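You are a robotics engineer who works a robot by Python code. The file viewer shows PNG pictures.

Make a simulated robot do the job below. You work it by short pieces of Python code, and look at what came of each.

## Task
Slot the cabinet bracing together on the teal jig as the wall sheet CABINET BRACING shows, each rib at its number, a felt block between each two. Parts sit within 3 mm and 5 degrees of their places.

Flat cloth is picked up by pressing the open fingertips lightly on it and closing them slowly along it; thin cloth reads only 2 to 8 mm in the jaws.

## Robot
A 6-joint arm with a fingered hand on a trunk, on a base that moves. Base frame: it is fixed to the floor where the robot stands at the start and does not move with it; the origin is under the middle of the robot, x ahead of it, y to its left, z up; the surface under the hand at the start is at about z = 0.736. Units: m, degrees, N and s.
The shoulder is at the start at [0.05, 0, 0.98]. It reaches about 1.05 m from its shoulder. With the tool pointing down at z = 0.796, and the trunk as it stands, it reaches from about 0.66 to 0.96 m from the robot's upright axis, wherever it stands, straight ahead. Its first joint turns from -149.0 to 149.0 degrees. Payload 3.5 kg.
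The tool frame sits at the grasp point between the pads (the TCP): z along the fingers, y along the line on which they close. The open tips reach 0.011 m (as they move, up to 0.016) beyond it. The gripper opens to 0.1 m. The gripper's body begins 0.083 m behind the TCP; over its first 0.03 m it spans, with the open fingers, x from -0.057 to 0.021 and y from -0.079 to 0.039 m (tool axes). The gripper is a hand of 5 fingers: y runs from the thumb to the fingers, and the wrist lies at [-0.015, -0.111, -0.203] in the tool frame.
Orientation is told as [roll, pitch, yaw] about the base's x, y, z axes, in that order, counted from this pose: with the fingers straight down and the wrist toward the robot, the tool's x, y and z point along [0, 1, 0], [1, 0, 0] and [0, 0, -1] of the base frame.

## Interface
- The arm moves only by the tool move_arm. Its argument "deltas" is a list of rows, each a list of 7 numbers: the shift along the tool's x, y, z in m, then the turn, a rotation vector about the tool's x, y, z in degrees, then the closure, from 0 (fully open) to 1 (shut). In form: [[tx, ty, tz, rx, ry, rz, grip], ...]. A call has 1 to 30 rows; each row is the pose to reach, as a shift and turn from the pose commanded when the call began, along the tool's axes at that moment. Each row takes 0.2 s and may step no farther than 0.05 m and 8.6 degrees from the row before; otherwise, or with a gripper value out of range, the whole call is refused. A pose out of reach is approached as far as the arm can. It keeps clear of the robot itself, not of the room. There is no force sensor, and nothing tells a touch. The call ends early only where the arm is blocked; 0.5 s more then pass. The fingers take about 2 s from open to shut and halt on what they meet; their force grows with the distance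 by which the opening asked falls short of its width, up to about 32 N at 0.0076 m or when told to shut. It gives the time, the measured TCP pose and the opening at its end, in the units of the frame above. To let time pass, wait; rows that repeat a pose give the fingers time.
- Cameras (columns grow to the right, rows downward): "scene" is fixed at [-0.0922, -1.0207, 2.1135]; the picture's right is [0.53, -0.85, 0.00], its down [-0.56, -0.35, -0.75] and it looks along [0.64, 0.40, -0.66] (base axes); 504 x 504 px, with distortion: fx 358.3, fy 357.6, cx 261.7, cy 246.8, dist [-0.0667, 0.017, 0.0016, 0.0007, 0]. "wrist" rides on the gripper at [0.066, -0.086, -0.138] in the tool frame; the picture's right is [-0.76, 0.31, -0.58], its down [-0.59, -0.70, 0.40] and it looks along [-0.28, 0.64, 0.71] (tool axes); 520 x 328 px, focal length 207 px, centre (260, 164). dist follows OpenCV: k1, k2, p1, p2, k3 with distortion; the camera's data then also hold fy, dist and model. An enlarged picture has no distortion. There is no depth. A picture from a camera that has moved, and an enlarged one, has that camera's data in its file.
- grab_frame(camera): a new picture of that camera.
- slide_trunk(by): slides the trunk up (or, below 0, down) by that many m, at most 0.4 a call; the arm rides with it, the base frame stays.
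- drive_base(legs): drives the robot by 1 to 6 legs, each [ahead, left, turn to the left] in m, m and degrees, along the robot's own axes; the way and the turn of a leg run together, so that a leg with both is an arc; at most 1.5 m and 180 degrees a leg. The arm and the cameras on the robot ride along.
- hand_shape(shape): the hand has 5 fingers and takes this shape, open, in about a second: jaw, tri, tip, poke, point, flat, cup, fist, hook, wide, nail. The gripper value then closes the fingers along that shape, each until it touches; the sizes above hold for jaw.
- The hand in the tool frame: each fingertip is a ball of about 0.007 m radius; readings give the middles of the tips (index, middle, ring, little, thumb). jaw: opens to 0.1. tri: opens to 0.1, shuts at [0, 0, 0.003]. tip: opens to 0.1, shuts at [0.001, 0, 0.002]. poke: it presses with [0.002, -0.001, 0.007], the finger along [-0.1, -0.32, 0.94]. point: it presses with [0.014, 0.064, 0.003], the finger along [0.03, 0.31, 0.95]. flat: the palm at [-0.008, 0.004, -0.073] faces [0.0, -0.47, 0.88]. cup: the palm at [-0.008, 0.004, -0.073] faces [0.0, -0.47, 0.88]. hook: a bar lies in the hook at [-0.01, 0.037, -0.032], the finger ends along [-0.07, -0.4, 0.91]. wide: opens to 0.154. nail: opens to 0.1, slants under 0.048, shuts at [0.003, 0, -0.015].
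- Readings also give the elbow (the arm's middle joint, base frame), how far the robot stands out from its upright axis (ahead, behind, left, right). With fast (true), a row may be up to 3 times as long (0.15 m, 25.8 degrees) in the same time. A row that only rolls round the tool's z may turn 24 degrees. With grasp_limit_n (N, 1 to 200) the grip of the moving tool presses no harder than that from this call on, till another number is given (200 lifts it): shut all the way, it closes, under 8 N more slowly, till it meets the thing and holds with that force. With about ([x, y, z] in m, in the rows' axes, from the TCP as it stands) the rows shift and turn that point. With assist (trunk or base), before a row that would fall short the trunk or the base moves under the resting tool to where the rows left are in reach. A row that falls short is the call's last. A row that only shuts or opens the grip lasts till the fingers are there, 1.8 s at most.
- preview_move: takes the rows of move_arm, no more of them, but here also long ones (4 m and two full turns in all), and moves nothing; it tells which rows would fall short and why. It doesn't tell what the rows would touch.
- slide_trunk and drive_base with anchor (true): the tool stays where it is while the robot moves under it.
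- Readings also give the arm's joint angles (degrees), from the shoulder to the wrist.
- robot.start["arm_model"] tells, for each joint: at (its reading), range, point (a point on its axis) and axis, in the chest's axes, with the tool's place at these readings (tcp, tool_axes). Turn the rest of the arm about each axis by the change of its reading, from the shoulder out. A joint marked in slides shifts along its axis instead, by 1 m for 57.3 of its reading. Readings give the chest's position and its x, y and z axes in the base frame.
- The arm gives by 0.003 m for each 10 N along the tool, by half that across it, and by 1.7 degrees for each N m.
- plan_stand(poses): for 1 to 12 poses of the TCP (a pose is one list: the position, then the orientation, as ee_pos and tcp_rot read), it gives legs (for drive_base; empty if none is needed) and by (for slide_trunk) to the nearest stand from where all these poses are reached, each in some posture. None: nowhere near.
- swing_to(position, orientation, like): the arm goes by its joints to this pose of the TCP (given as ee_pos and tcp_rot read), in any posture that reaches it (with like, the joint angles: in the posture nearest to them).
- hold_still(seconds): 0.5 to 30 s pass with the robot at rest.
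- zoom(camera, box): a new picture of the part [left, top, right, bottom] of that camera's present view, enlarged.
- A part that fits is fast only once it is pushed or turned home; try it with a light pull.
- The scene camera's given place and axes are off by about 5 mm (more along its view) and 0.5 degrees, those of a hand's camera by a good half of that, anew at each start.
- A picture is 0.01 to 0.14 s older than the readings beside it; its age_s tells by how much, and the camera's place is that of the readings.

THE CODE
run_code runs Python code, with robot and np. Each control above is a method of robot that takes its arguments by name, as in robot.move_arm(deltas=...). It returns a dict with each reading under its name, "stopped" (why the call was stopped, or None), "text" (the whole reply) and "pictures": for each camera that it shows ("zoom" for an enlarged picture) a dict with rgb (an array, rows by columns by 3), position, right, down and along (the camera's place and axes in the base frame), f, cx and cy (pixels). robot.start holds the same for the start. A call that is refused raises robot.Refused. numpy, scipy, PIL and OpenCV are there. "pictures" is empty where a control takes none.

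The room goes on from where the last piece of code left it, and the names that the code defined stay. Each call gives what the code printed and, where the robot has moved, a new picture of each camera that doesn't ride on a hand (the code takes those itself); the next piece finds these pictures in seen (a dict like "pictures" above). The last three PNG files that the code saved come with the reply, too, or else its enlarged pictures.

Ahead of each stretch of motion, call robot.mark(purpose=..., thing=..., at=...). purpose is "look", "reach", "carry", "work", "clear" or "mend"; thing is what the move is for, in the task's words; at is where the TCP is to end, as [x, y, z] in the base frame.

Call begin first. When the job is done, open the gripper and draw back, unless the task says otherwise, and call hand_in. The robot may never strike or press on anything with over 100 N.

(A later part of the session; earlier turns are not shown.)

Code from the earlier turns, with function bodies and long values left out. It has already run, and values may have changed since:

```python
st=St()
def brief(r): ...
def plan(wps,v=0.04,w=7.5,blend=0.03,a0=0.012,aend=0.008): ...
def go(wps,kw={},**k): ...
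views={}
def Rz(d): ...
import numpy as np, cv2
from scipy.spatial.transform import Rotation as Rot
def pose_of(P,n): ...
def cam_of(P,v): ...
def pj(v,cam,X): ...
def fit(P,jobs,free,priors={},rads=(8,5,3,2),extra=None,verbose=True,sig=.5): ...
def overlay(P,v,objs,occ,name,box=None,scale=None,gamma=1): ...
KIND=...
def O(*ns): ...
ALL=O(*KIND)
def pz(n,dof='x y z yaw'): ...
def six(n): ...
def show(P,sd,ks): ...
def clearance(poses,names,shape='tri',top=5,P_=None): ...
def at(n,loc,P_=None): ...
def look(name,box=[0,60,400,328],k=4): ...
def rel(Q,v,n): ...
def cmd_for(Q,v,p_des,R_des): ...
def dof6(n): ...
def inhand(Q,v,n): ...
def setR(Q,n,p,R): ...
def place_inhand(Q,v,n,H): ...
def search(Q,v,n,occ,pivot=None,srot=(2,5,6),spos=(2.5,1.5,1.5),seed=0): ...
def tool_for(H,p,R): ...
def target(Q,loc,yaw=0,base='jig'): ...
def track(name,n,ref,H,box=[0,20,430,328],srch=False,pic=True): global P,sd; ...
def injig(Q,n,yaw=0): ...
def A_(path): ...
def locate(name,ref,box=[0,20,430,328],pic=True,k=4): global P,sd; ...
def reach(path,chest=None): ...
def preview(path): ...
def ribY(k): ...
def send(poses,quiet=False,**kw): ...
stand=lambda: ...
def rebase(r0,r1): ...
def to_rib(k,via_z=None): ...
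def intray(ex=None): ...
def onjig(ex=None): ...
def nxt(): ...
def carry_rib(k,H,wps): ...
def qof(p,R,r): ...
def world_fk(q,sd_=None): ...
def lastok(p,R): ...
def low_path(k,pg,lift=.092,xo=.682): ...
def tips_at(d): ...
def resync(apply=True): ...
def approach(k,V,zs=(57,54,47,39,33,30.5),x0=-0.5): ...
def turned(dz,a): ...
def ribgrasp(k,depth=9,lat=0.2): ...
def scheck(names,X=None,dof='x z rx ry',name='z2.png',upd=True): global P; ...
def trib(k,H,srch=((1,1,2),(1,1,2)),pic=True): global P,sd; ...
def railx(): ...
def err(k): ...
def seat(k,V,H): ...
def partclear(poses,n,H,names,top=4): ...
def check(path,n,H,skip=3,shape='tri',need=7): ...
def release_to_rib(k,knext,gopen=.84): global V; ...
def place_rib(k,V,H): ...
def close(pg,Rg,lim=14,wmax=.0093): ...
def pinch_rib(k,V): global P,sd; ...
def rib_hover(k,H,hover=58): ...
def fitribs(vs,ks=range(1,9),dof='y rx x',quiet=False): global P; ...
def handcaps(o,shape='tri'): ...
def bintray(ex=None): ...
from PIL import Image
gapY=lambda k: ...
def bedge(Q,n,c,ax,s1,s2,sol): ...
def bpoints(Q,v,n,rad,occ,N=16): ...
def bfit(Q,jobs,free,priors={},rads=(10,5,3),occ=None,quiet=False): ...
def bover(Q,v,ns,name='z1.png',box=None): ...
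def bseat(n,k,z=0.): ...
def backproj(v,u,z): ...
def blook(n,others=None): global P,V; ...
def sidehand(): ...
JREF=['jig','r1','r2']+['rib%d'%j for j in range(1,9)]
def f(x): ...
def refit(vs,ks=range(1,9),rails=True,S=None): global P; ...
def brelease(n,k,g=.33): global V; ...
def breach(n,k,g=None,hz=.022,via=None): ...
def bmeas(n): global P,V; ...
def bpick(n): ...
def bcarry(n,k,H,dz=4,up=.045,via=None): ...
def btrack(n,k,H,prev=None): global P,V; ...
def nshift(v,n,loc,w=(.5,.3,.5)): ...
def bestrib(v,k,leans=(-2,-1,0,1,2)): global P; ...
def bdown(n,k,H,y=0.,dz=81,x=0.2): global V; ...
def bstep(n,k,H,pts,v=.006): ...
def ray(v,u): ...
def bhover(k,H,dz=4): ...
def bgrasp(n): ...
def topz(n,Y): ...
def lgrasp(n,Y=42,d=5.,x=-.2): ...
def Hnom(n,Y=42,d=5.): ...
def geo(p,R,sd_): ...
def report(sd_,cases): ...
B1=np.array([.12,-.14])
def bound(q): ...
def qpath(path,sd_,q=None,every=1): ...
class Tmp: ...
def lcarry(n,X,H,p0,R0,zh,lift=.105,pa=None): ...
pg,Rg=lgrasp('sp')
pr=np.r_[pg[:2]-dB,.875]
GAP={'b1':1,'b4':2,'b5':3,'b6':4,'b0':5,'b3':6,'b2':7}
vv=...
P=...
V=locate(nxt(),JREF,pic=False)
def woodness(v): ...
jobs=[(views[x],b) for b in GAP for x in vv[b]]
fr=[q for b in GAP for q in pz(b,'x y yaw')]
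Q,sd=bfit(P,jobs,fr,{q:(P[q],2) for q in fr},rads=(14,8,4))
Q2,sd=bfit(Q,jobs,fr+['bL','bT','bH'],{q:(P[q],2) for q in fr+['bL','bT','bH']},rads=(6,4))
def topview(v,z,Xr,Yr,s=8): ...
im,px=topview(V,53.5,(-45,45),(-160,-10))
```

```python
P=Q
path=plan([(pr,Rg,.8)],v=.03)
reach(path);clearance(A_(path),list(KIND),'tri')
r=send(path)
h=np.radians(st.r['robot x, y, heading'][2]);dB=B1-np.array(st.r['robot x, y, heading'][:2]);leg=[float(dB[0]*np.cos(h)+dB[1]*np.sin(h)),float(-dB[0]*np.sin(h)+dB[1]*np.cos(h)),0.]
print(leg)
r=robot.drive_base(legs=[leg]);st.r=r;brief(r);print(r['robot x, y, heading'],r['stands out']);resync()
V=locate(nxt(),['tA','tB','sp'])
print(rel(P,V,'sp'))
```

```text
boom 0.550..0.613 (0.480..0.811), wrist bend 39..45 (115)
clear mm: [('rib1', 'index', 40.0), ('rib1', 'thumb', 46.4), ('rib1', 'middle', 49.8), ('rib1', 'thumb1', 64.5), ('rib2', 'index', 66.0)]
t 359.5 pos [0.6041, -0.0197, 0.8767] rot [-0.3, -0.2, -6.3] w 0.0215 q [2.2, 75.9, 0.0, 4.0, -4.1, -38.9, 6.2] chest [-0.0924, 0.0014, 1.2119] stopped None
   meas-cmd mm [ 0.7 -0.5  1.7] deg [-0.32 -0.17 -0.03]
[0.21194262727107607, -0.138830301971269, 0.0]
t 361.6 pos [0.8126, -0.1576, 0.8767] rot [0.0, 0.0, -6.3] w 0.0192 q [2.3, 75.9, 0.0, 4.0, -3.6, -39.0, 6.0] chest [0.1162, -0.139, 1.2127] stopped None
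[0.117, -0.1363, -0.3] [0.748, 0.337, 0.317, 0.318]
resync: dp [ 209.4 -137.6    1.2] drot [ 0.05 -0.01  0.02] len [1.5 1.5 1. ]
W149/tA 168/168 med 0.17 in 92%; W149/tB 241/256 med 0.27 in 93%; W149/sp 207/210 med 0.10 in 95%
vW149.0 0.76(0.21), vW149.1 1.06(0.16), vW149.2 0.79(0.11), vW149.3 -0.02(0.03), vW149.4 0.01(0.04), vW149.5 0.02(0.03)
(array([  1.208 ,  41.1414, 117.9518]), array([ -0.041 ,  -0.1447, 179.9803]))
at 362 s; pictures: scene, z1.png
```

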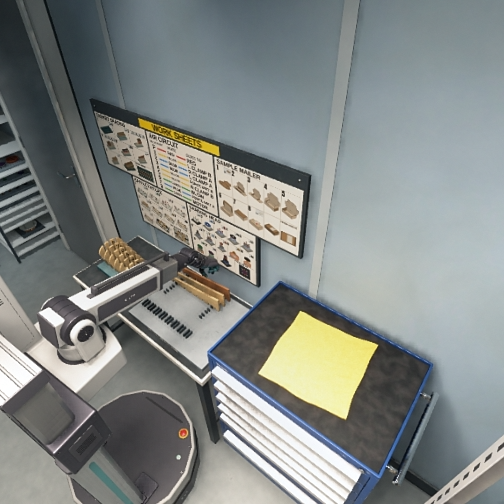

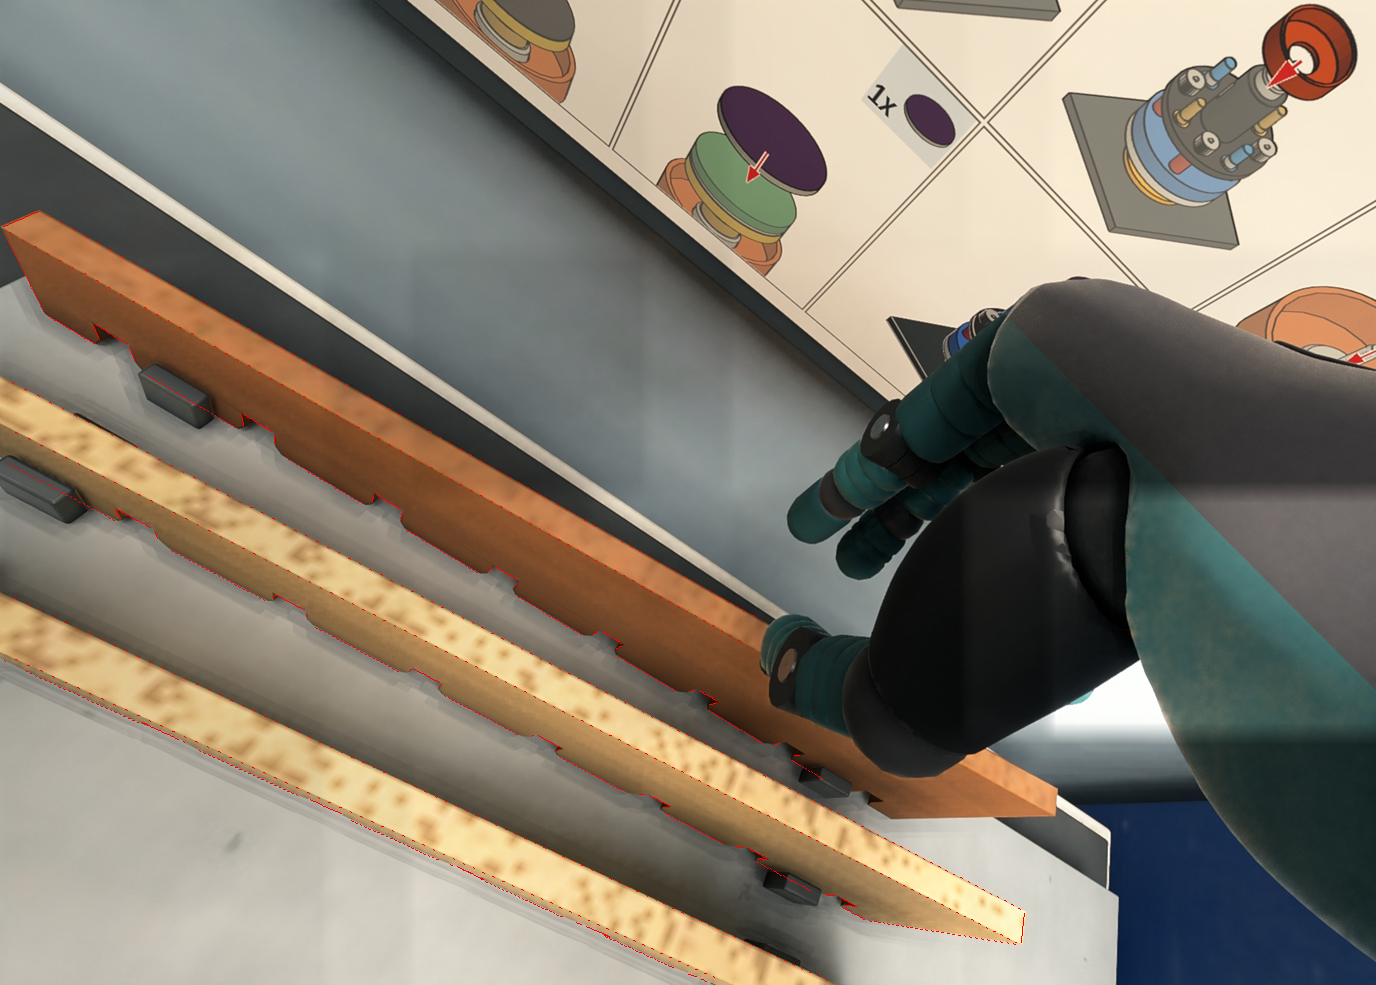

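```python
pose=lgrasp('sp');pg,Rg=cmd_for(P,V,*pose);Rg=st.R
clearance([(pose[0],pose[1],.8)],['sp','tB'],'tri')
pn=pose[0]-[.0003,0,-.0003];print((pg-pn)*1000);pg=(pg+pn)/2
r=go([(np.r_[pg[:2],st.p[2]-.02],Rg,None),(pg,Rg,None)],v=.016,a0=.008,aend=.004,blend=.005)
V=locate(nxt(),['tA','tB','sp']);print(rel(P,V,'sp'),topz('sp',42))
```

```text
clear mm: [('tB', 'thumb', 4.2), ('sp', 'thumb', 5.2), ('sp', 'middle', 5.6), ('sp', 'index', 5.6), ('tB', 'thumb1', 11.3)]
[-0.7361  0.5762 -0.7138]
t 363.1 pos [0.8135, -0.1594, 0.8202] rot [0.0, -0.1, -6.2] w 0.0192 q [2.5, 70.6, 0.0, 5.0, -3.9, -33.7, 6.3] chest [0.1156, -0.1374, 1.2127] stopped None
   meas-cmd mm [-0.9 -1.3 -2. ] deg [-0.06 -0.09  0.05]
W150/tA 163/163 med 0.23 in 87%; W150/tB 256/263 med 0.28 in 91%; W150/sp 207/211 med 0.16 in 96%
vW150.0 1.92(0.13), vW150.1 0.50(0.09), vW150.2 0.94(0.06), vW150.3 0.10(0.02), vW150.4 0.02(0.03), vW150.5 -0.02(0.02)
(array([ 0.7446, 42.3003, 63.2785]), array([  -0.0153,   -0.197 , -179.998 ])) 68.58494716521673
at 363 s; pictures: scene, z1.png
```

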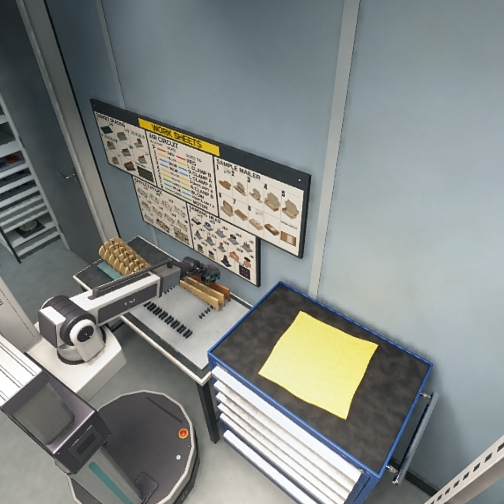

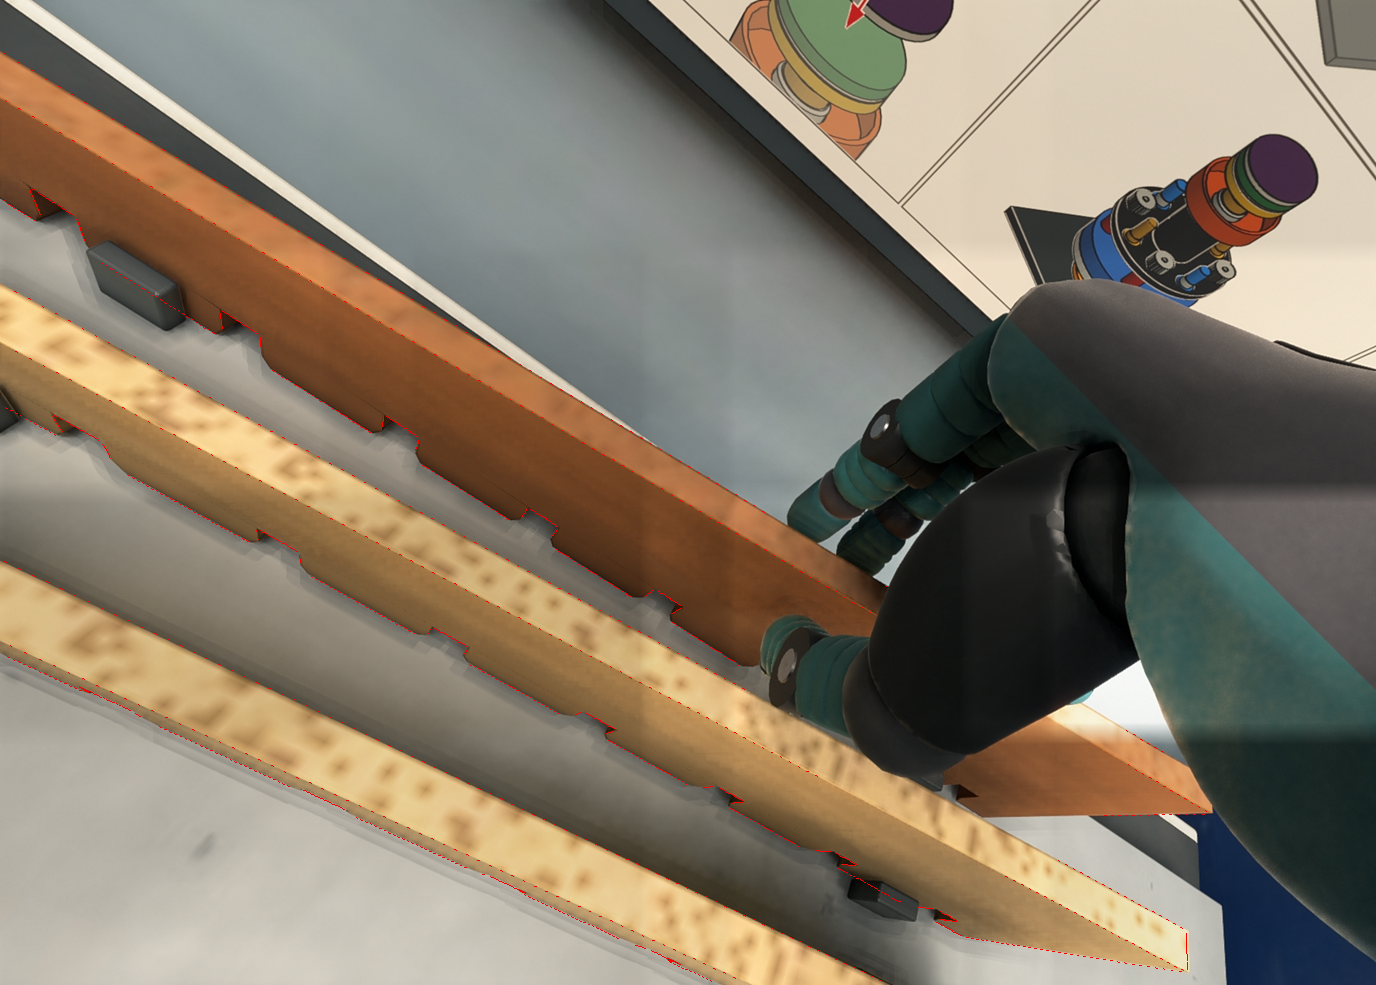

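```python
r=close(st.p,st.R,14)
V=locate(nxt(),['tA','tB'],pic=False);P,sd=fit(P,[(V,O('sp'),ALL)],dof6('sp'),{k:(P[k],1.5) for k in dof6('sp')},rads=(8,4,2));print(rel(P,V,'sp'));H=inhand(P,V,'sp')
robot.mark(purpose='carry',thing='spine',at=[float(x) for x in tool_for(H,*target(P,[0,0,57.4]))[0]])
r=go([(st.p+[0,0,.095],None,None)],v=.025,a0=.005,aend=.008);print(r['fingertips'])
V,H=track(nxt(),'sp',['tA','tB'],H)
print([round(P[k],1) for k in dof6('sp')])
```

```text
closed 0.0059 [[0.0076, 0.0094, 0.0027], [-0.0084, 0.0097, 0.0038], [-0.0239, -0.0186, -0.0477], [-0.0308, -0.0185, -0.056], [0.0006, -0.0098, 0.002]]
W151/tA 160/160 med 0.17 in 85%; W151/tB 258/270 med 0.19 in 91%
vW151.0 1.47(0.22), vW151.1 0.22(0.15), vW151.2 0.78(0.09), vW151.3 0.05(0.03), vW151.4 0.14(0.05), vW151.5 -0.11(0.03)
W151/sp 201/205 med 0.08 in 95%
(array([-1.0153, 42.7501, 62.6415]), array([   0.0186,    0.9756, -179.8811]))
t 366.6 pos [0.8169, -0.1592, 0.917] rot [0.0, 0.0, -6.3] w 0.0053 q [2.5, 80.2, 0.0, 3.8, -3.3, -43.4, 5.4] chest [0.1157, -0.1374, 1.2127] stopped None
   meas-cmd mm [ 2.5 -1.1 -0.2] deg [-0.05  0.01 -0.05]
[[0.0074, 0.0093, 0.0029], [-0.0087, 0.0085, 0.0037], [-0.0234, -0.0205, -0.0534], [-0.0328, -0.0174, -0.0626], [0.0006, -0.0098, 0.002]]
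W152/tA 162/162 med 0.18 in 92%; W152/tB 224/234 med 0.25 in 92%
vW152.0 0.51(0.49), vW152.1 -0.43(0.34), vW152.2 -0.21(0.22), vW152.3 -0.07(0.04), vW152.4 0.04(0.08), vW152.5 -0.06(0.06)
W152/sp 63/205 med 0.76 in 60%
tool in part [ 0.5109 42.14   64.0717] [  -0.4146   -0.9704 -179.8508]
[np.float64(821.5), np.float64(-116.1), np.float64(854.0), np.float64(173.6), np.float64(-0.2), np.float64(-0.8)]
at 367 s; pictures: scene, z1.png
```

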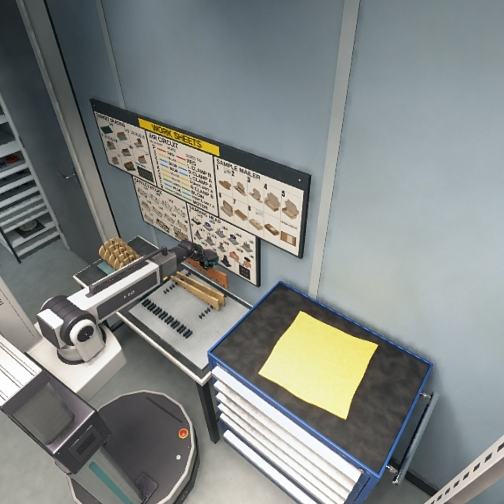

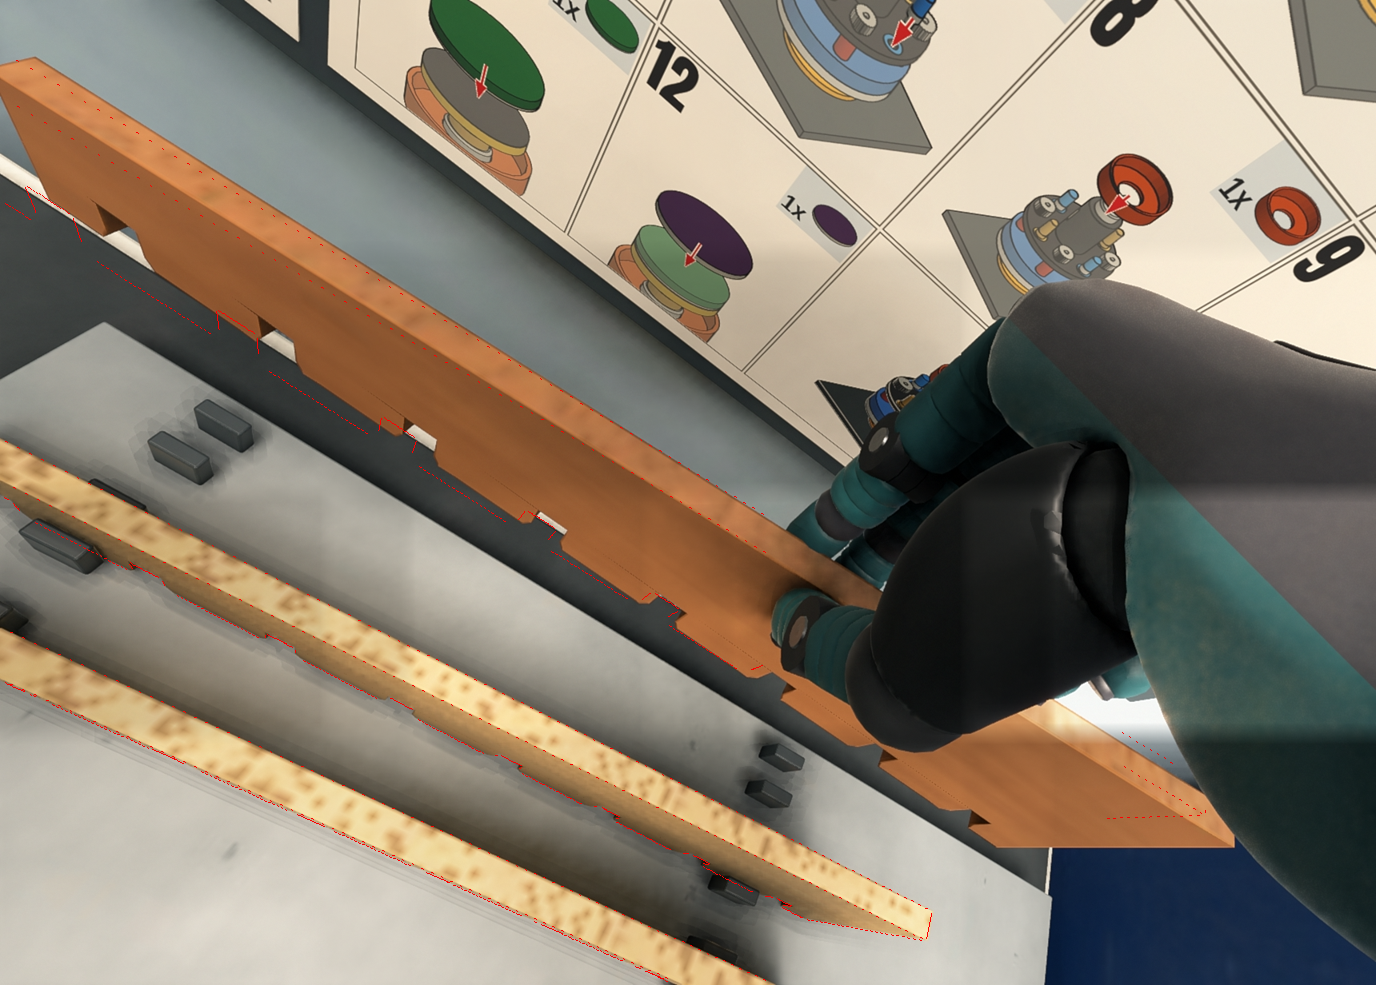

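```python
Q,s=search(P,V,'sp',O('sp'),srot=(4,3,5),spos=(2,2,2));print(s)
Q,sd=fit(Q,[(V,O('sp'),ALL)],dof6('sp'),{},rads=(6,4,2,2));P=Q
print('tool in part',*rel(P,V,'sp'));H=inhand(P,V,'sp');print([round(P[k],1) for k in dof6('sp')])
overlay(P,V,O('sp'),ALL,'z1.png',box=[0,0,V['rgb'].shape[1],V['rgb'].shape[0]],scale=.8)
```

```text
0.9809561705854066
W152/sp 227/227 med 0.21 in 99%
tool in part [-1.3562 42.3381 62.7851] [   2.9125    0.2549 -176.6397]
[np.float64(823.0), np.float64(-119.8), np.float64(853.0), np.float64(170.3), np.float64(3.1), np.float64(0.6)]
at 367 s; pictures: z1.png
```

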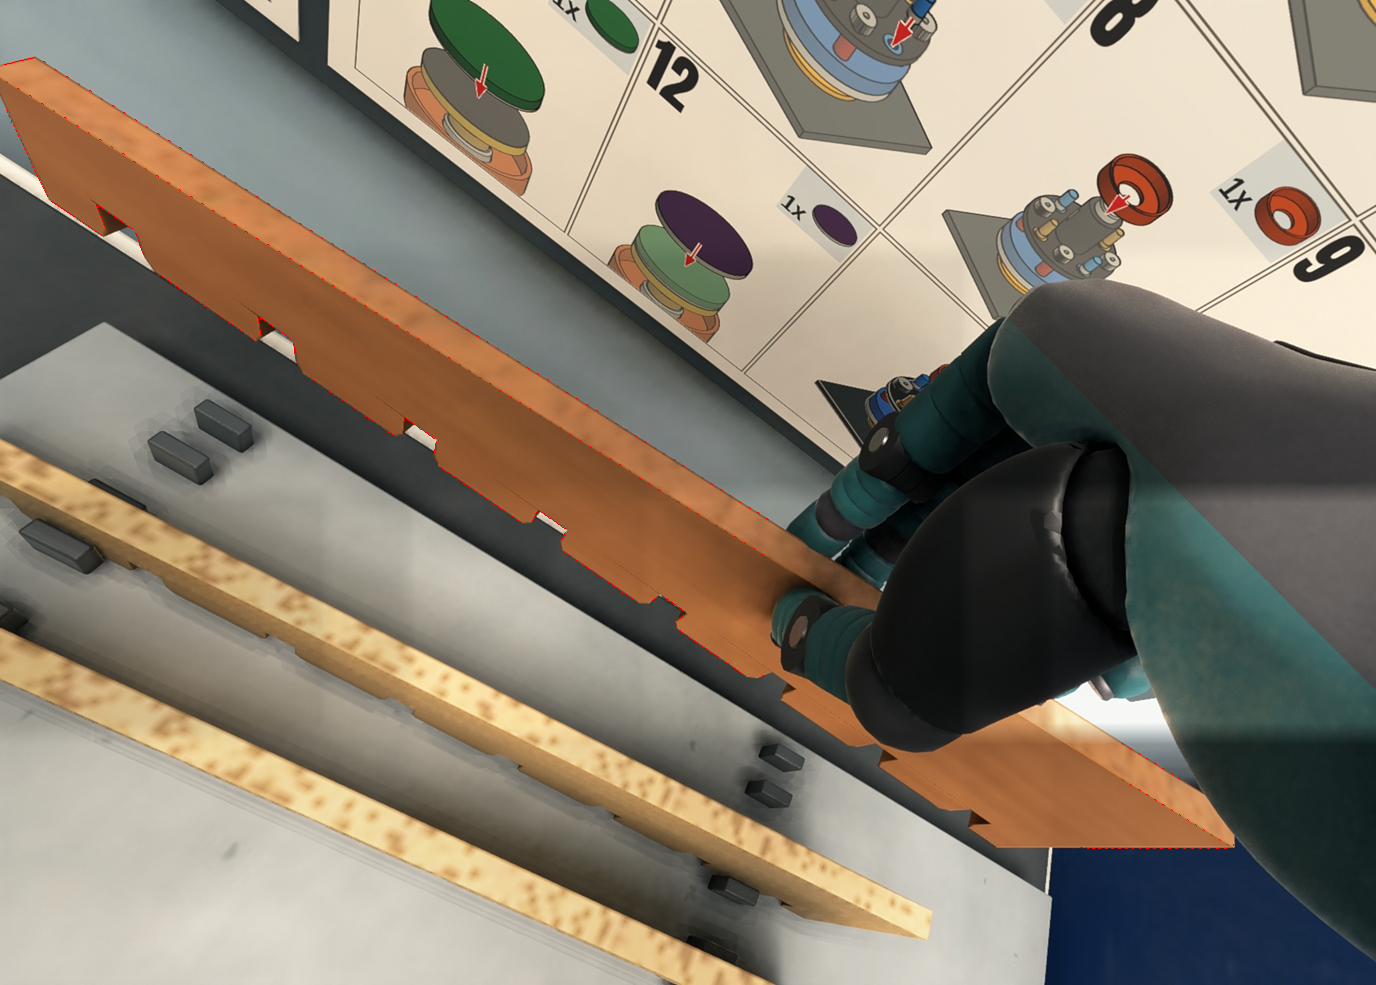

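```python
def tilted(H,X,zpin,rx,Y=0.,yaw=0.):
    """tool pose: part tilted by rx about its pinch point, whose foot is at height zpin"""
    pj_,Rj=pose_of(P,'jig');Rp=Rj@Rz(yaw)@Rot.from_euler('x',rx,degrees=True).as_matrix();foot=np.array([0,.042,0])
    return tool_for(H,pj_+Rj@(np.array([X,Y,zpin])/1000+foot)-Rp@foot,Rp)
for sd_ in[stand(),(.16,-.133,-.3,1.2127),(.165,-.13,-.3,1.2127)]:
    print(np.round(sd_,3),[np.round(geo(*tilted(H,0,z,rx),sd_),3).tolist() for z,rx in[(148,0),(142.5,3.1),(141,4),(110,0),(76,0),(57,0)]])
st2=(.16,-.133,-.3,1.2127)
def lcarry(H,p0,R0,hov,pa=(.78,-.07),up=None):
    ph,Rh=hov;Rm=lambda a:Rz(-a)@Rh
    wp=([] if up is None else up)+[(np.r_[pa,ph[2]-.018],Rz(35)@R0,None),(np.r_[.735,.13,ph[2]+.012],Rm(72),None),(ph+[0,-.018,.010],Rm(13),None),(ph+[0,0,.007],Rh,None),(ph,Rh,None)]
    return plan(wp,v=.04,w=7.5,blend=.03,aend=.005,a0=.008)
hov=tilted(H,0,143.5,3.1)
path=lcarry(H,st.p,st.R,hov)
Qs=qpath(path,st2,every=2);print(Qs.min(0).round(1),Qs.max(0).round(1))
partclear(path,'sp',H,list(KIND))
print('max x of part',max((np.array([[0,-.168,0],[0,.168,.086]])@H[1].T@R.T+p+R@H[0])[:,0].max() for p,R,g in path))
pg_,Rg_=lgrasp('tB');
for g in(.8,.83,.85): clearance([(pg_,Rg_,g)],['tA','tB'],'tri',top=4)
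```

```text
[ 0.116 -0.137 -0.3    1.213] [[0.806, 115.825], [0.796, 113.904], [0.793, 113.358], [0.809, 113.357], [0.813, 111.161], [0.815, 109.942]]
[ 0.16  -0.133 -0.3    1.213] [[0.768, 114.987], [0.758, 113.02], [0.755, 112.46], [0.771, 112.416], [0.775, 110.13], [0.778, 108.861]]
[ 0.165 -0.13  -0.3    1.213] [[0.763, 114.941], [0.753, 112.973], [0.75, 112.412], [0.766, 112.352], [0.77, 110.049], [0.773, 108.771]]
0 [ 0.813 -0.154  0.919] yaw -5 [  2.7  79.5   0.    1.1  -1.6 -42.5   2.6] zone 99
2 [ 0.804 -0.132  0.926] yaw 4 [  2.1  80.3   0.    0.6   5.7 -43.5  -9.4] zone 99
4 [ 0.79  -0.095  0.94 ] yaw 19 [  1.   81.7   0.    0.2  16.3 -47.6 -27.6] zone 99
6 [ 0.777 -0.057  0.95 ] yaw 34 [ -0.7  83.    0.    0.3  24.3 -53.3 -42.8] zone 99
8 [ 0.768 -0.017  0.956] yaw 49 [ -3.1  83.9   0.    1.1  29.7 -59.8 -55.5] zone 99
10 [0.759 0.022 0.962] yaw 63 [ -6.   84.7   0.    2.1  33.3 -66.8 -66.3] zone 99
12 [0.75  0.061 0.968] yaw 78 [ -9.4  85.6   0.    3.4  35.4 -73.9 -75.7] zone 99
14 [0.742 0.101 0.974] yaw 93 [-13.2  86.4   0.    4.9  36.4 -81.1 -84.3] zone 99
16 [0.732 0.141 0.978] yaw 108 [-17.5  87.    0.    6.7  36.5 -87.8 -92.4] zone 99
18 [0.722 0.186 0.978] yaw 123 [ -22.4   87.1    0.     8.6   35.9  -93.8 -100.3] zone 7
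20 [0.712 0.232 0.977] yaw 137 [ -27.4   87.2    0.    10.6   34.5  -99.5 -108.3] zone 9
22 [0.702 0.277 0.977] yaw 152 [ -32.4   87.3    0.    12.8   32.2 -105.  -116.6] zone 13
24 [0.695 0.313 0.976] yaw 166 [ -36.5   87.4    0.    14.7   29.2 -110.  -125.2] zone 17
26 [0.695 0.325 0.974] yaw 174 [ -38.2   87.3    0.    15.7   26.6 -113.  -131.5] zone 21
28 [0.695 0.328 0.966] yaw 176 [ -38.6   86.7    0.    16.    25.9 -113.1 -133.1] zone 22
[ -38.6   79.5    0.     0.2   -1.6 -113.5 -133.1] [  2.7  87.4   0.   16.   36.5 -42.5   2.6]
part clear mm: [('rib8', 6.7), ('rib7', 10.2), ('rib6', 14.3), ('rib5', 17.8)]
max x of part 0.8699983229725251
clear mm: [('tA', 'thumb', -0.7), ('tA', 'thumb1', 3.4), ('tB', 'thumb', 5.2), ('tB', 'index', 5.6)]
clear mm: [('tA', 'thumb', 0.2), ('tA', 'thumb1', 3.5), ('tB', 'thumb', 3.7), ('tB', 'index', 4.1)]
clear mm: [('tA', 'thumb', 0.9), ('tB', 'thumb', 2.7), ('tB', 'index', 3.1), ('tB', 'middle', 3.1)]
at 367 s; pictures: none, as the robot has not moved
```

```python
r=robot.drive_base(legs=[[.044,.004,0.]],anchor=True);st.r=r;brief(r);print(r['robot x, y, heading']);resync()
path=lcarry(H,st.p,st.R,hov,pa=(.793,-.07))
Qs=qpath(path,stand(),every=99);print(Qs.min(0).round(1),Qs.max(0).round(1))
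check(path,'sp',H,skip=0,need=5);preview(path)
```

```text
t 368.2 pos [0.8171, -0.161, 0.917] rot [0.1, 0.0, -6.4] w 0.0042 q [3.2, 79.4, 0.0, 1.3, -2.6, -42.4, 4.4] chest [0.162, -0.1341, 1.2127] stopped None
[0.1655, -0.1347, -0.2]
resync: dp [ 3.8 -1.9 -0.1] drot [-0.01 -0.03 -0.11] len [1.5 1.5 1. ]
0 [ 0.817 -0.156  0.918] yaw -5 [  2.9  79.5   0.    1.2  -1.7 -42.4   2.7] zone 99
28 [0.695 0.328 0.966] yaw 176 [ -38.6   86.7    0.    15.9   25.9 -113.1 -133. ] zone 22
[ -38.6   79.5    0.     0.7   -1.7 -113.4 -133. ] [  2.9  87.4   0.   15.9  36.5 -42.4   2.7]
29 rows
boom 0.492..0.757 (0.480..0.811), wrist bend 43..113 (115)
part clear mm: [('rib8', 6.5), ('rib7', 10.1), ('rib6', 14.4), ('rib5', 17.8)]
clear mm: [('rib6', 'middle', 65.4), ('rib6', 'thumb', 67.6), ('rib6', 'index', 70.7), ('rib5', 'index', 71.0), ('rib5', 'thumb', 72.2)]
would fall short: row 27, 28, 29 (row 27: joint 5 at its end (1 is at the shoulder); short by 0.002 m and 94.0 degrees; another posture of the arm reaches the last pose; with assist the robot looks for a place from which the rows are in reach)
at 368 s; pictures: scene
```

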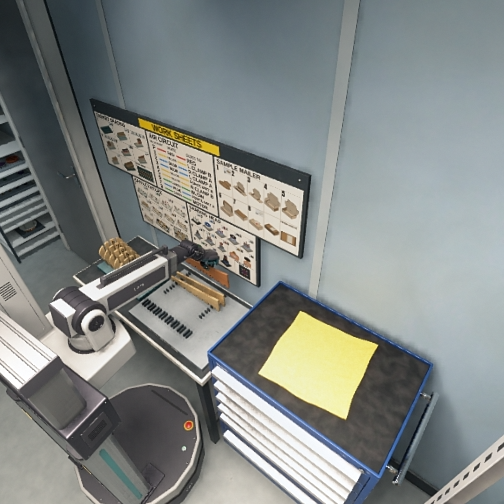

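```python
def rows_of(poses):
    out=[];prev=np.zeros(3)
    for p,R,g in poses:
        rv=np.degrees(Rot.from_matrix(st.R.T@R).as_rotvec());a=np.linalg.norm(rv)
        if a>90:
            alt=rv*(a-360)/a
            if np.linalg.norm(alt-prev)<np.linalg.norm(rv-prev): rv=alt
        prev=rv;out.append([*(st.R.T@(p-st.p)),*rv,float(np.clip(g,0,1))])
    return out
V,H2=track(nxt(),'sp',['tA','tB'],H,srch=((1.5,1.5,2),(1,1,1)))
H=H2;hov=tilted(H,0,143.5,P['sp.rx'])
path=lcarry(H,st.p,st.R,hov,pa=(.793,-.07))
check(path,'sp',H,skip=0,need=5);preview(path)
```

```text
W153/tA 156/156 med 0.56 in 87%; W153/tB 224/232 med 0.32 in 92%
vW153.0 0.31(0.52), vW153.1 -0.31(0.38), vW153.2 -0.38(0.24), vW153.3 -0.07(0.05), vW153.4 -0.25(0.09), vW153.5 -0.03(0.07)
search 0.9808199098133261
W153/sp 218/218 med 0.21 in 99%
tool in part [-1.5513 42.5835 62.8117] [   2.7411    0.4819 -177.9113]
29 rows
boom 0.492..0.756 (0.480..0.811), wrist bend 43..113 (115)
part clear mm: [('rib8', 5.8), ('rib7', 9.7), ('rib6', 14.3), ('rib5', 17.9)]
clear mm: [('rib6', 'middle', 65.3), ('rib6', 'thumb', 67.5), ('rib6', 'index', 70.4), ('rib5', 'index', 71.2), ('rib5', 'thumb', 72.3)]
every row is in reach
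at 368 s; pictures: scene, z1.png
```

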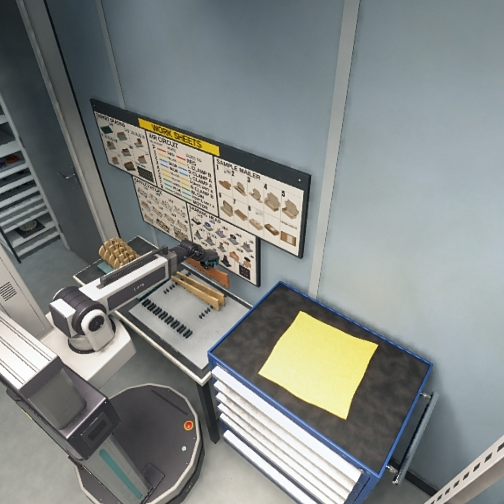

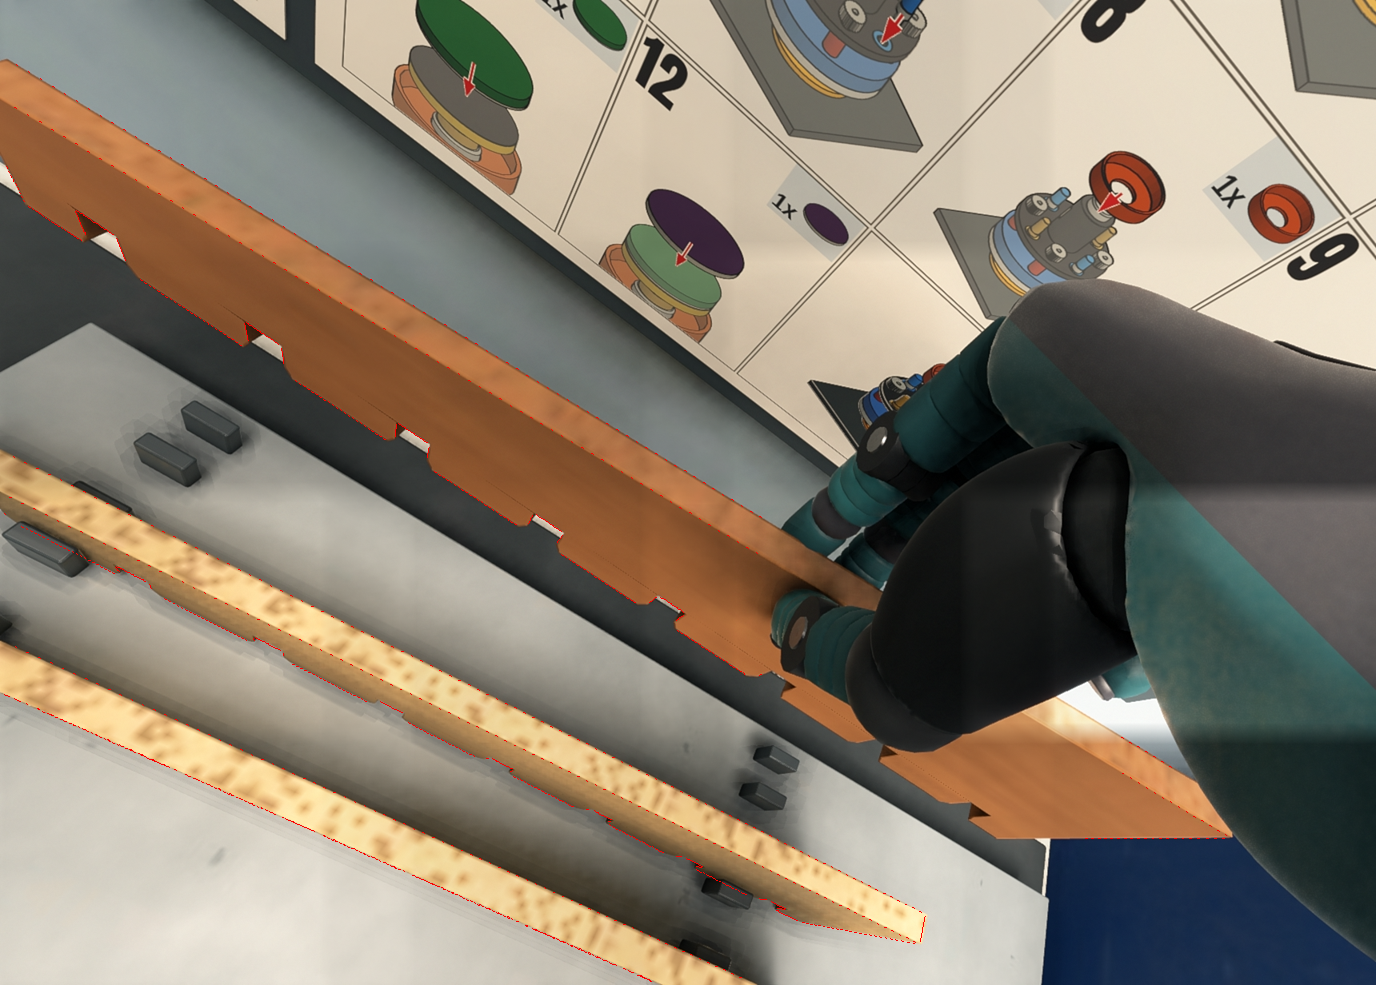

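```python
r=send(path);print(r['fingertips'],r['stands out'])
def ltrack(n,H,X,srch=((2,2,3),(1.5,1.5,1.5)),pic=True,refs=None):
    global P,V
    V=look(nxt(),[0,0,460,328]);nm=V['name'];place_inhand(P,V,n,H)
    refs=refs or JREF
    P,sd=fit(P,[(V,O(*refs),ALL)],six('v'+nm),{k:(0,1.5 if i<3 else .25) for i,k in enumerate(six('v'+nm))},rads=(14,8,4,2),verbose=False);show(P,sd,six('v'+nm))
    place_inhand(P,V,n,H)
    if srch: P,s=search(P,V,n,O(n),srot=srch[0],spos=srch[1]);print('search %.2f'%s)
    P,sd=fit(P,[(V,O(n),ALL)],dof6(n),{},rads=(6,4,2,2))
    print('tool in part',*[x.round(2) for x in rel(P,V,n)]);lreport(n,X)
    if pic: overlay(P,V,O(n,*refs),ALL,'z1.png',box=[0,0,V['rgb'].shape[1],V['rgb'].shape[0]],scale=.75)
    return inhand(P,V,n)
def lreport(n,X):
    pos,e=injig(P,n);print('in jig',(pos-[X,0,0]).round(1),e.round(2));pj_,Rj=pose_of(P,'jig')
    for k in(8,5,1): print('  notch',k,(Rj.T@(at(n,[0,ribY(k),0])-pj_)*1000-[X,ribY(k),0]).round(1),end='')
    print()
H=ltrack('sp',H,0)
```

```text
t 374.3 pos [0.6936, 0.3267, 0.9669] rot [0.0, 0.7, 174.9] w 0.0039 q [-38.4, 86.8, 0.0, 15.7, 26.3, -112.7, -132.0] chest [0.1617, -0.1329, 1.2135] stopped None
   meas-cmd mm [-0.9 -1.8  0.6] deg [ 0.04 -0.12  0.11]
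[[0.0093, 0.0094, 0.0027], [-0.0087, 0.0085, 0.0037], [-0.0229, -0.0187, -0.0553], [-0.0328, -0.0174, -0.0626], [0.0005, -0.0107, 0.0027]] [0.703, 0.344, 0.528, 0.317]
vW154.0 2.34(0.12), vW154.1 0.69(0.13), vW154.2 2.77(0.08), vW154.3 -0.18(0.02), vW154.4 -0.07(0.02), vW154.5 0.01(0.01)
search 0.95
W154/sp 219/219 med 0.15 in 90%
tool in part [-1.43 42.65 63.2 ] [   4.61   -0.3  -177.59]
in jig [ -1.9  -0.  139.7] [ 4.71 -0.73 -0.36]
  notch 8 [ -1.2  -0.5 151.8]  notch 5 [ -1.8  -0.1 141.4]  notch 1 [ -2.7   0.5 127.6]
at 374 s; pictures: scene, z1.png
```

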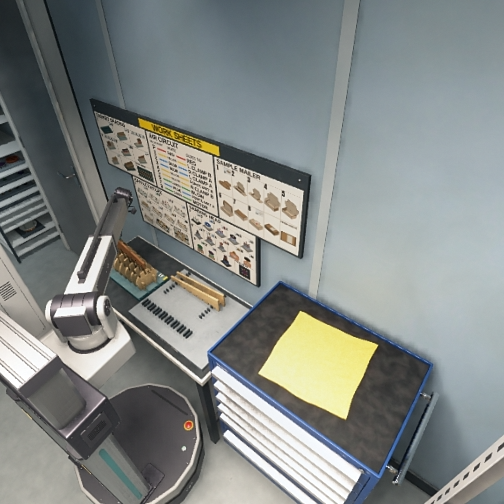

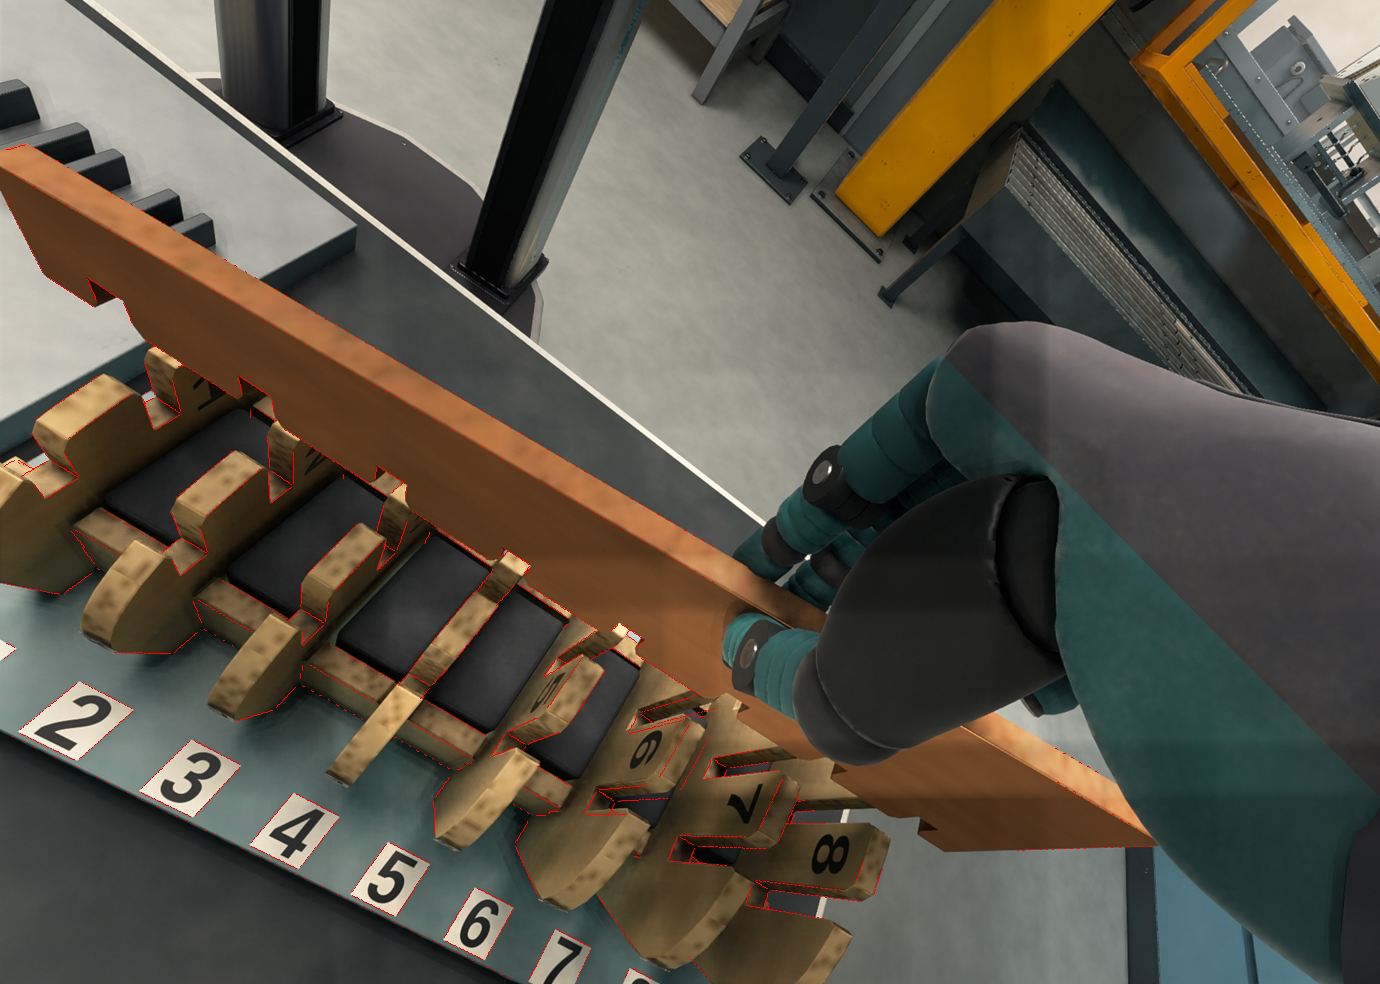

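```python
for k in range(1,9): setR(P,'rib%d'%k,*target(P,[-.1,ribY(k)-.2,.3]))
refit([V],rails=False);place_inhand(P,V,'sp',H);lreport('sp',0)
def lcmd(H,X,zpin,rx,Y=0.,yaw=0.,lean=None,n='sp'):
    """command for the part at X, with its foot under the pinch at zpin, tilted rx; its lean about its length is corrected only by half"""
    e=injig(P,n)[1];ry=e[1]*.0 if lean is None else lean
    pj_,Rj=pose_of(P,'jig');Rp=Rj@Rz(yaw)@Rot.from_euler('xy',[rx,ry],degrees=True).as_matrix();foot=np.array([0,.042,0])
    return cmd_for(P,V,*tool_for(H,pj_+Rj@(np.array([X,Y,zpin])/1000+foot)-Rp@foot,Rp))
wp=[(*lcmd(H,-.3,139.,4.2),None),(*lcmd(H,-.3,129.,3.3),None)]
path=plan(wp,v=.005,w=.6,a0=.004,aend=.003,blend=.001);print(len(path));reach(path)
r=send(path)
H=ltrack('sp',H,0)
```

```text
vW154.0 1.18(0.30), vW154.1 2.29(0.31), vW154.2 1.19(0.23), vW154.3 0.16(0.05), vW154.4 0.19(0.05), vW154.5 0.03(0.04)
rib1 [ 0.9 -0.4  0.4] [0.15 0.11 0.  ] top [ 1.  -0.7] sd rx 0.11
rib2 [ 0.5 -0.5  0.3] [0.15 0.12 0.  ] top [ 0.7 -0.8] sd rx 0.13
rib3 [ 0.6 -0.7  0.3] [-0.06 -0.07  0.  ] top [ 0.5 -0.5] sd rx 0.15
rib4 [ 0.3 -0.3  0.3] [ 0.01 -0.   -0.  ] top [ 0.2 -0.3] sd rx 0.21
rib5 [ 0.2 -0.   0.3] [0.05 0.09 0.  ] top [ 0.4 -0.1] sd rx 0.12
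rib6 [ 0.2 -0.1  0.5] [0.16 0.14 0.  ] top [ 0.5 -0.5] sd rx 0.13
rib7 [ 0.2 -0.1  0.6] [0.06 0.13 0.  ] top [ 0.5 -0.2] sd rx 0.20
rib8 [-0.3 -0.5  0.6] [-0.03  0.16 -0.  ] top [ 0.1 -0.4] sd rx 0.27
in jig [ -0.9  -0.3 140.2] [ 4.75 -0.31 -0.3 ]
  notch 8 [ -0.2  -0.8 152.4]  notch 5 [ -0.8  -0.3 141.9]  notch 1 [ -1.6   0.2 128. ]
4
boom 0.759..0.764 (0.480..0.811), wrist bend 113..113 (115)
t 375.6 pos [0.6952, 0.3301, 0.9508] rot [1.8, 0.2, 174.8] w 0.0039 q [-38.7, 85.6, 0.0, 16.2, 25.6, -112.7, -131.5] chest [0.1617, -0.1329, 1.2135] stopped None
   meas-cmd mm [-0.3 -0.3 -0.9] deg [-0.32  0.04 -0.3 ]
vW155.0 0.60(0.10), vW155.1 -0.24(0.11), vW155.2 0.55(0.08), vW155.3 0.25(0.02), vW155.4 0.17(0.02), vW155.5 0.06(0.01)
search 0.93
W155/sp 217/221 med 0.19 in 92%
tool in part [-1.42 42.64 63.25] [   4.72   -0.36 -177.43]
in jig [  0.    0.6 125.8] [ 3.12 -0.07 -0.46]
  notch 8 [  1.2   0.4 133.8]  notch 5 [  0.2   0.6 126.9]  notch 1 [ -1.1   0.8 117.8]
at 376 s; pictures: scene, z1.png
```

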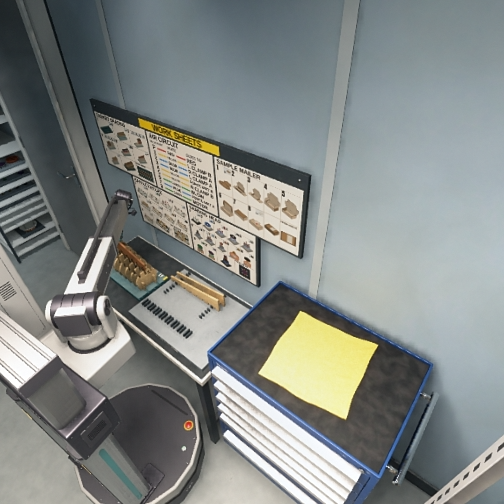

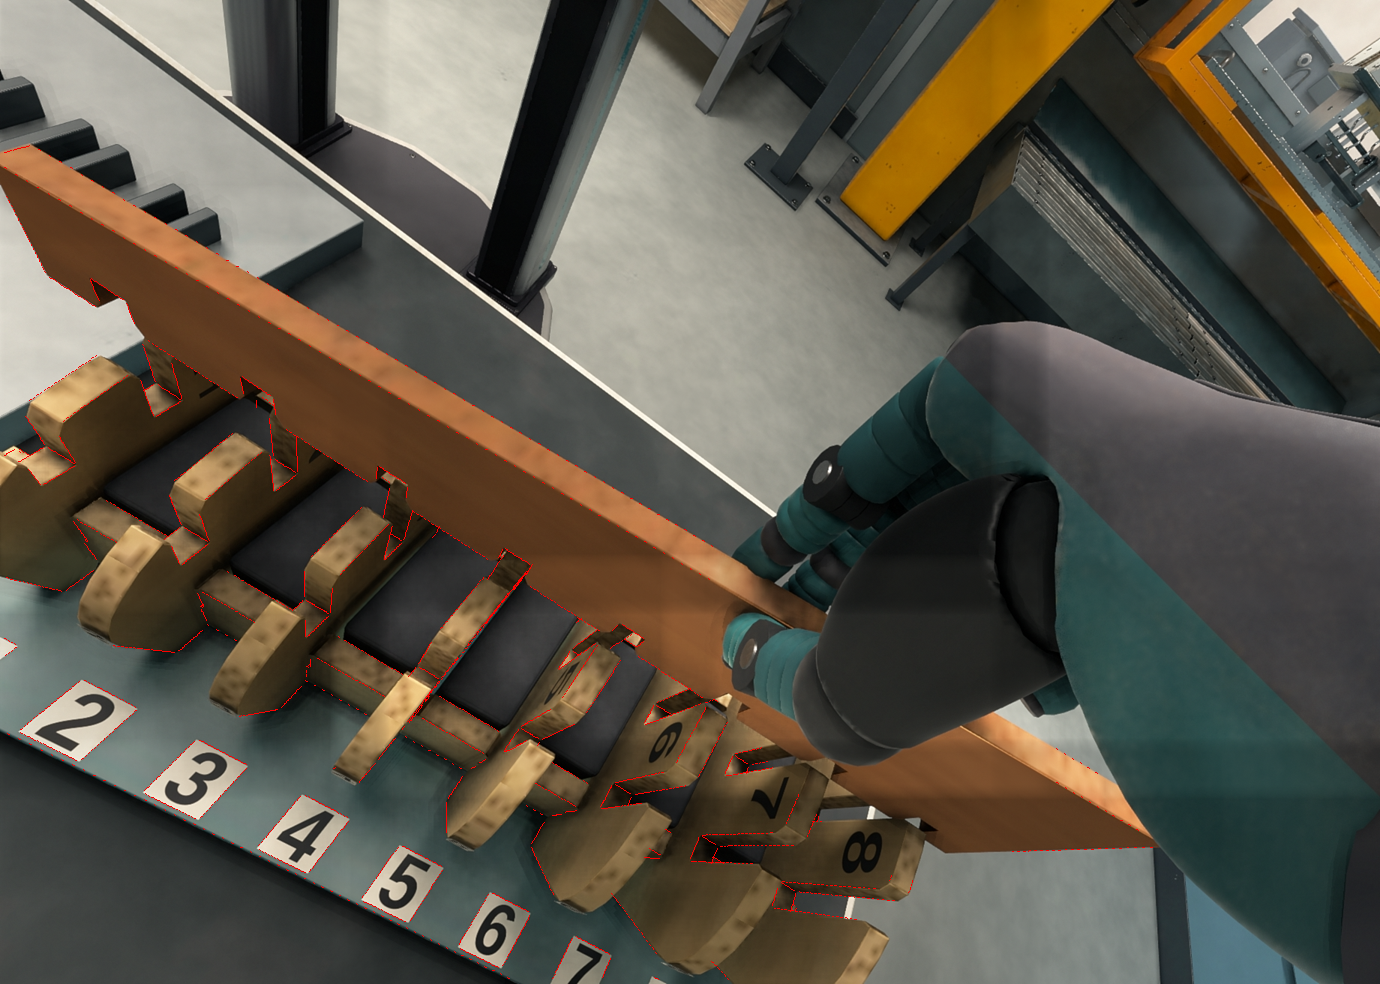

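```python
wp=[(*lcmd(H,.3,125.,2.8,yaw=.1),None),(*lcmd(H,.3,103.,1.4,yaw=.1),None)]
path=plan(wp,v=.005,w=.6,a0=.003,aend=.003,blend=.001);print(len(path));reach(path)
r=send(path);print(r['fingertips'])
H=ltrack('sp',H,0)
```

```text
7
boom 0.765..0.772 (0.480..0.811), wrist bend 112..113 (115)
t 377.4 pos [0.6952, 0.3313, 0.9258] rot [3.1, 0.2, 175.7] w 0.0039 q [-39.2, 83.8, 0.0, 16.7, 24.3, -112.1, -132.2] chest [0.1617, -0.1329, 1.2135] stopped None
   meas-cmd mm [-0.5 -0.4 -0.9] deg [ 0.09 -0.16  0.04]
[[0.0093, 0.0094, 0.0027], [-0.0087, 0.0085, 0.0037], [-0.0229, -0.0187, -0.0553], [-0.0328, -0.0174, -0.0626], [0.0005, -0.0107, 0.0027]]
vW156.0 1.54(0.09), vW156.1 0.91(0.09), vW156.2 1.53(0.06), vW156.3 0.18(0.02), vW156.4 0.14(0.02), vW156.5 -0.01(0.01)
search 0.86
W156/sp 209/214 med 0.25 in 92%
tool in part [-1.49 42.73 63.19] [   5.31   -0.37 -177.25]
in jig [  0.5   1.  101.7] [ 2.33 -0.09  0.2 ]
  notch 8 [ -0.    0.9 107.7]  notch 5 [  0.4   1.  102.5]  notch 1 [ 1.   1.1 95.7]
at 377 s; pictures: scene, z1.png
```

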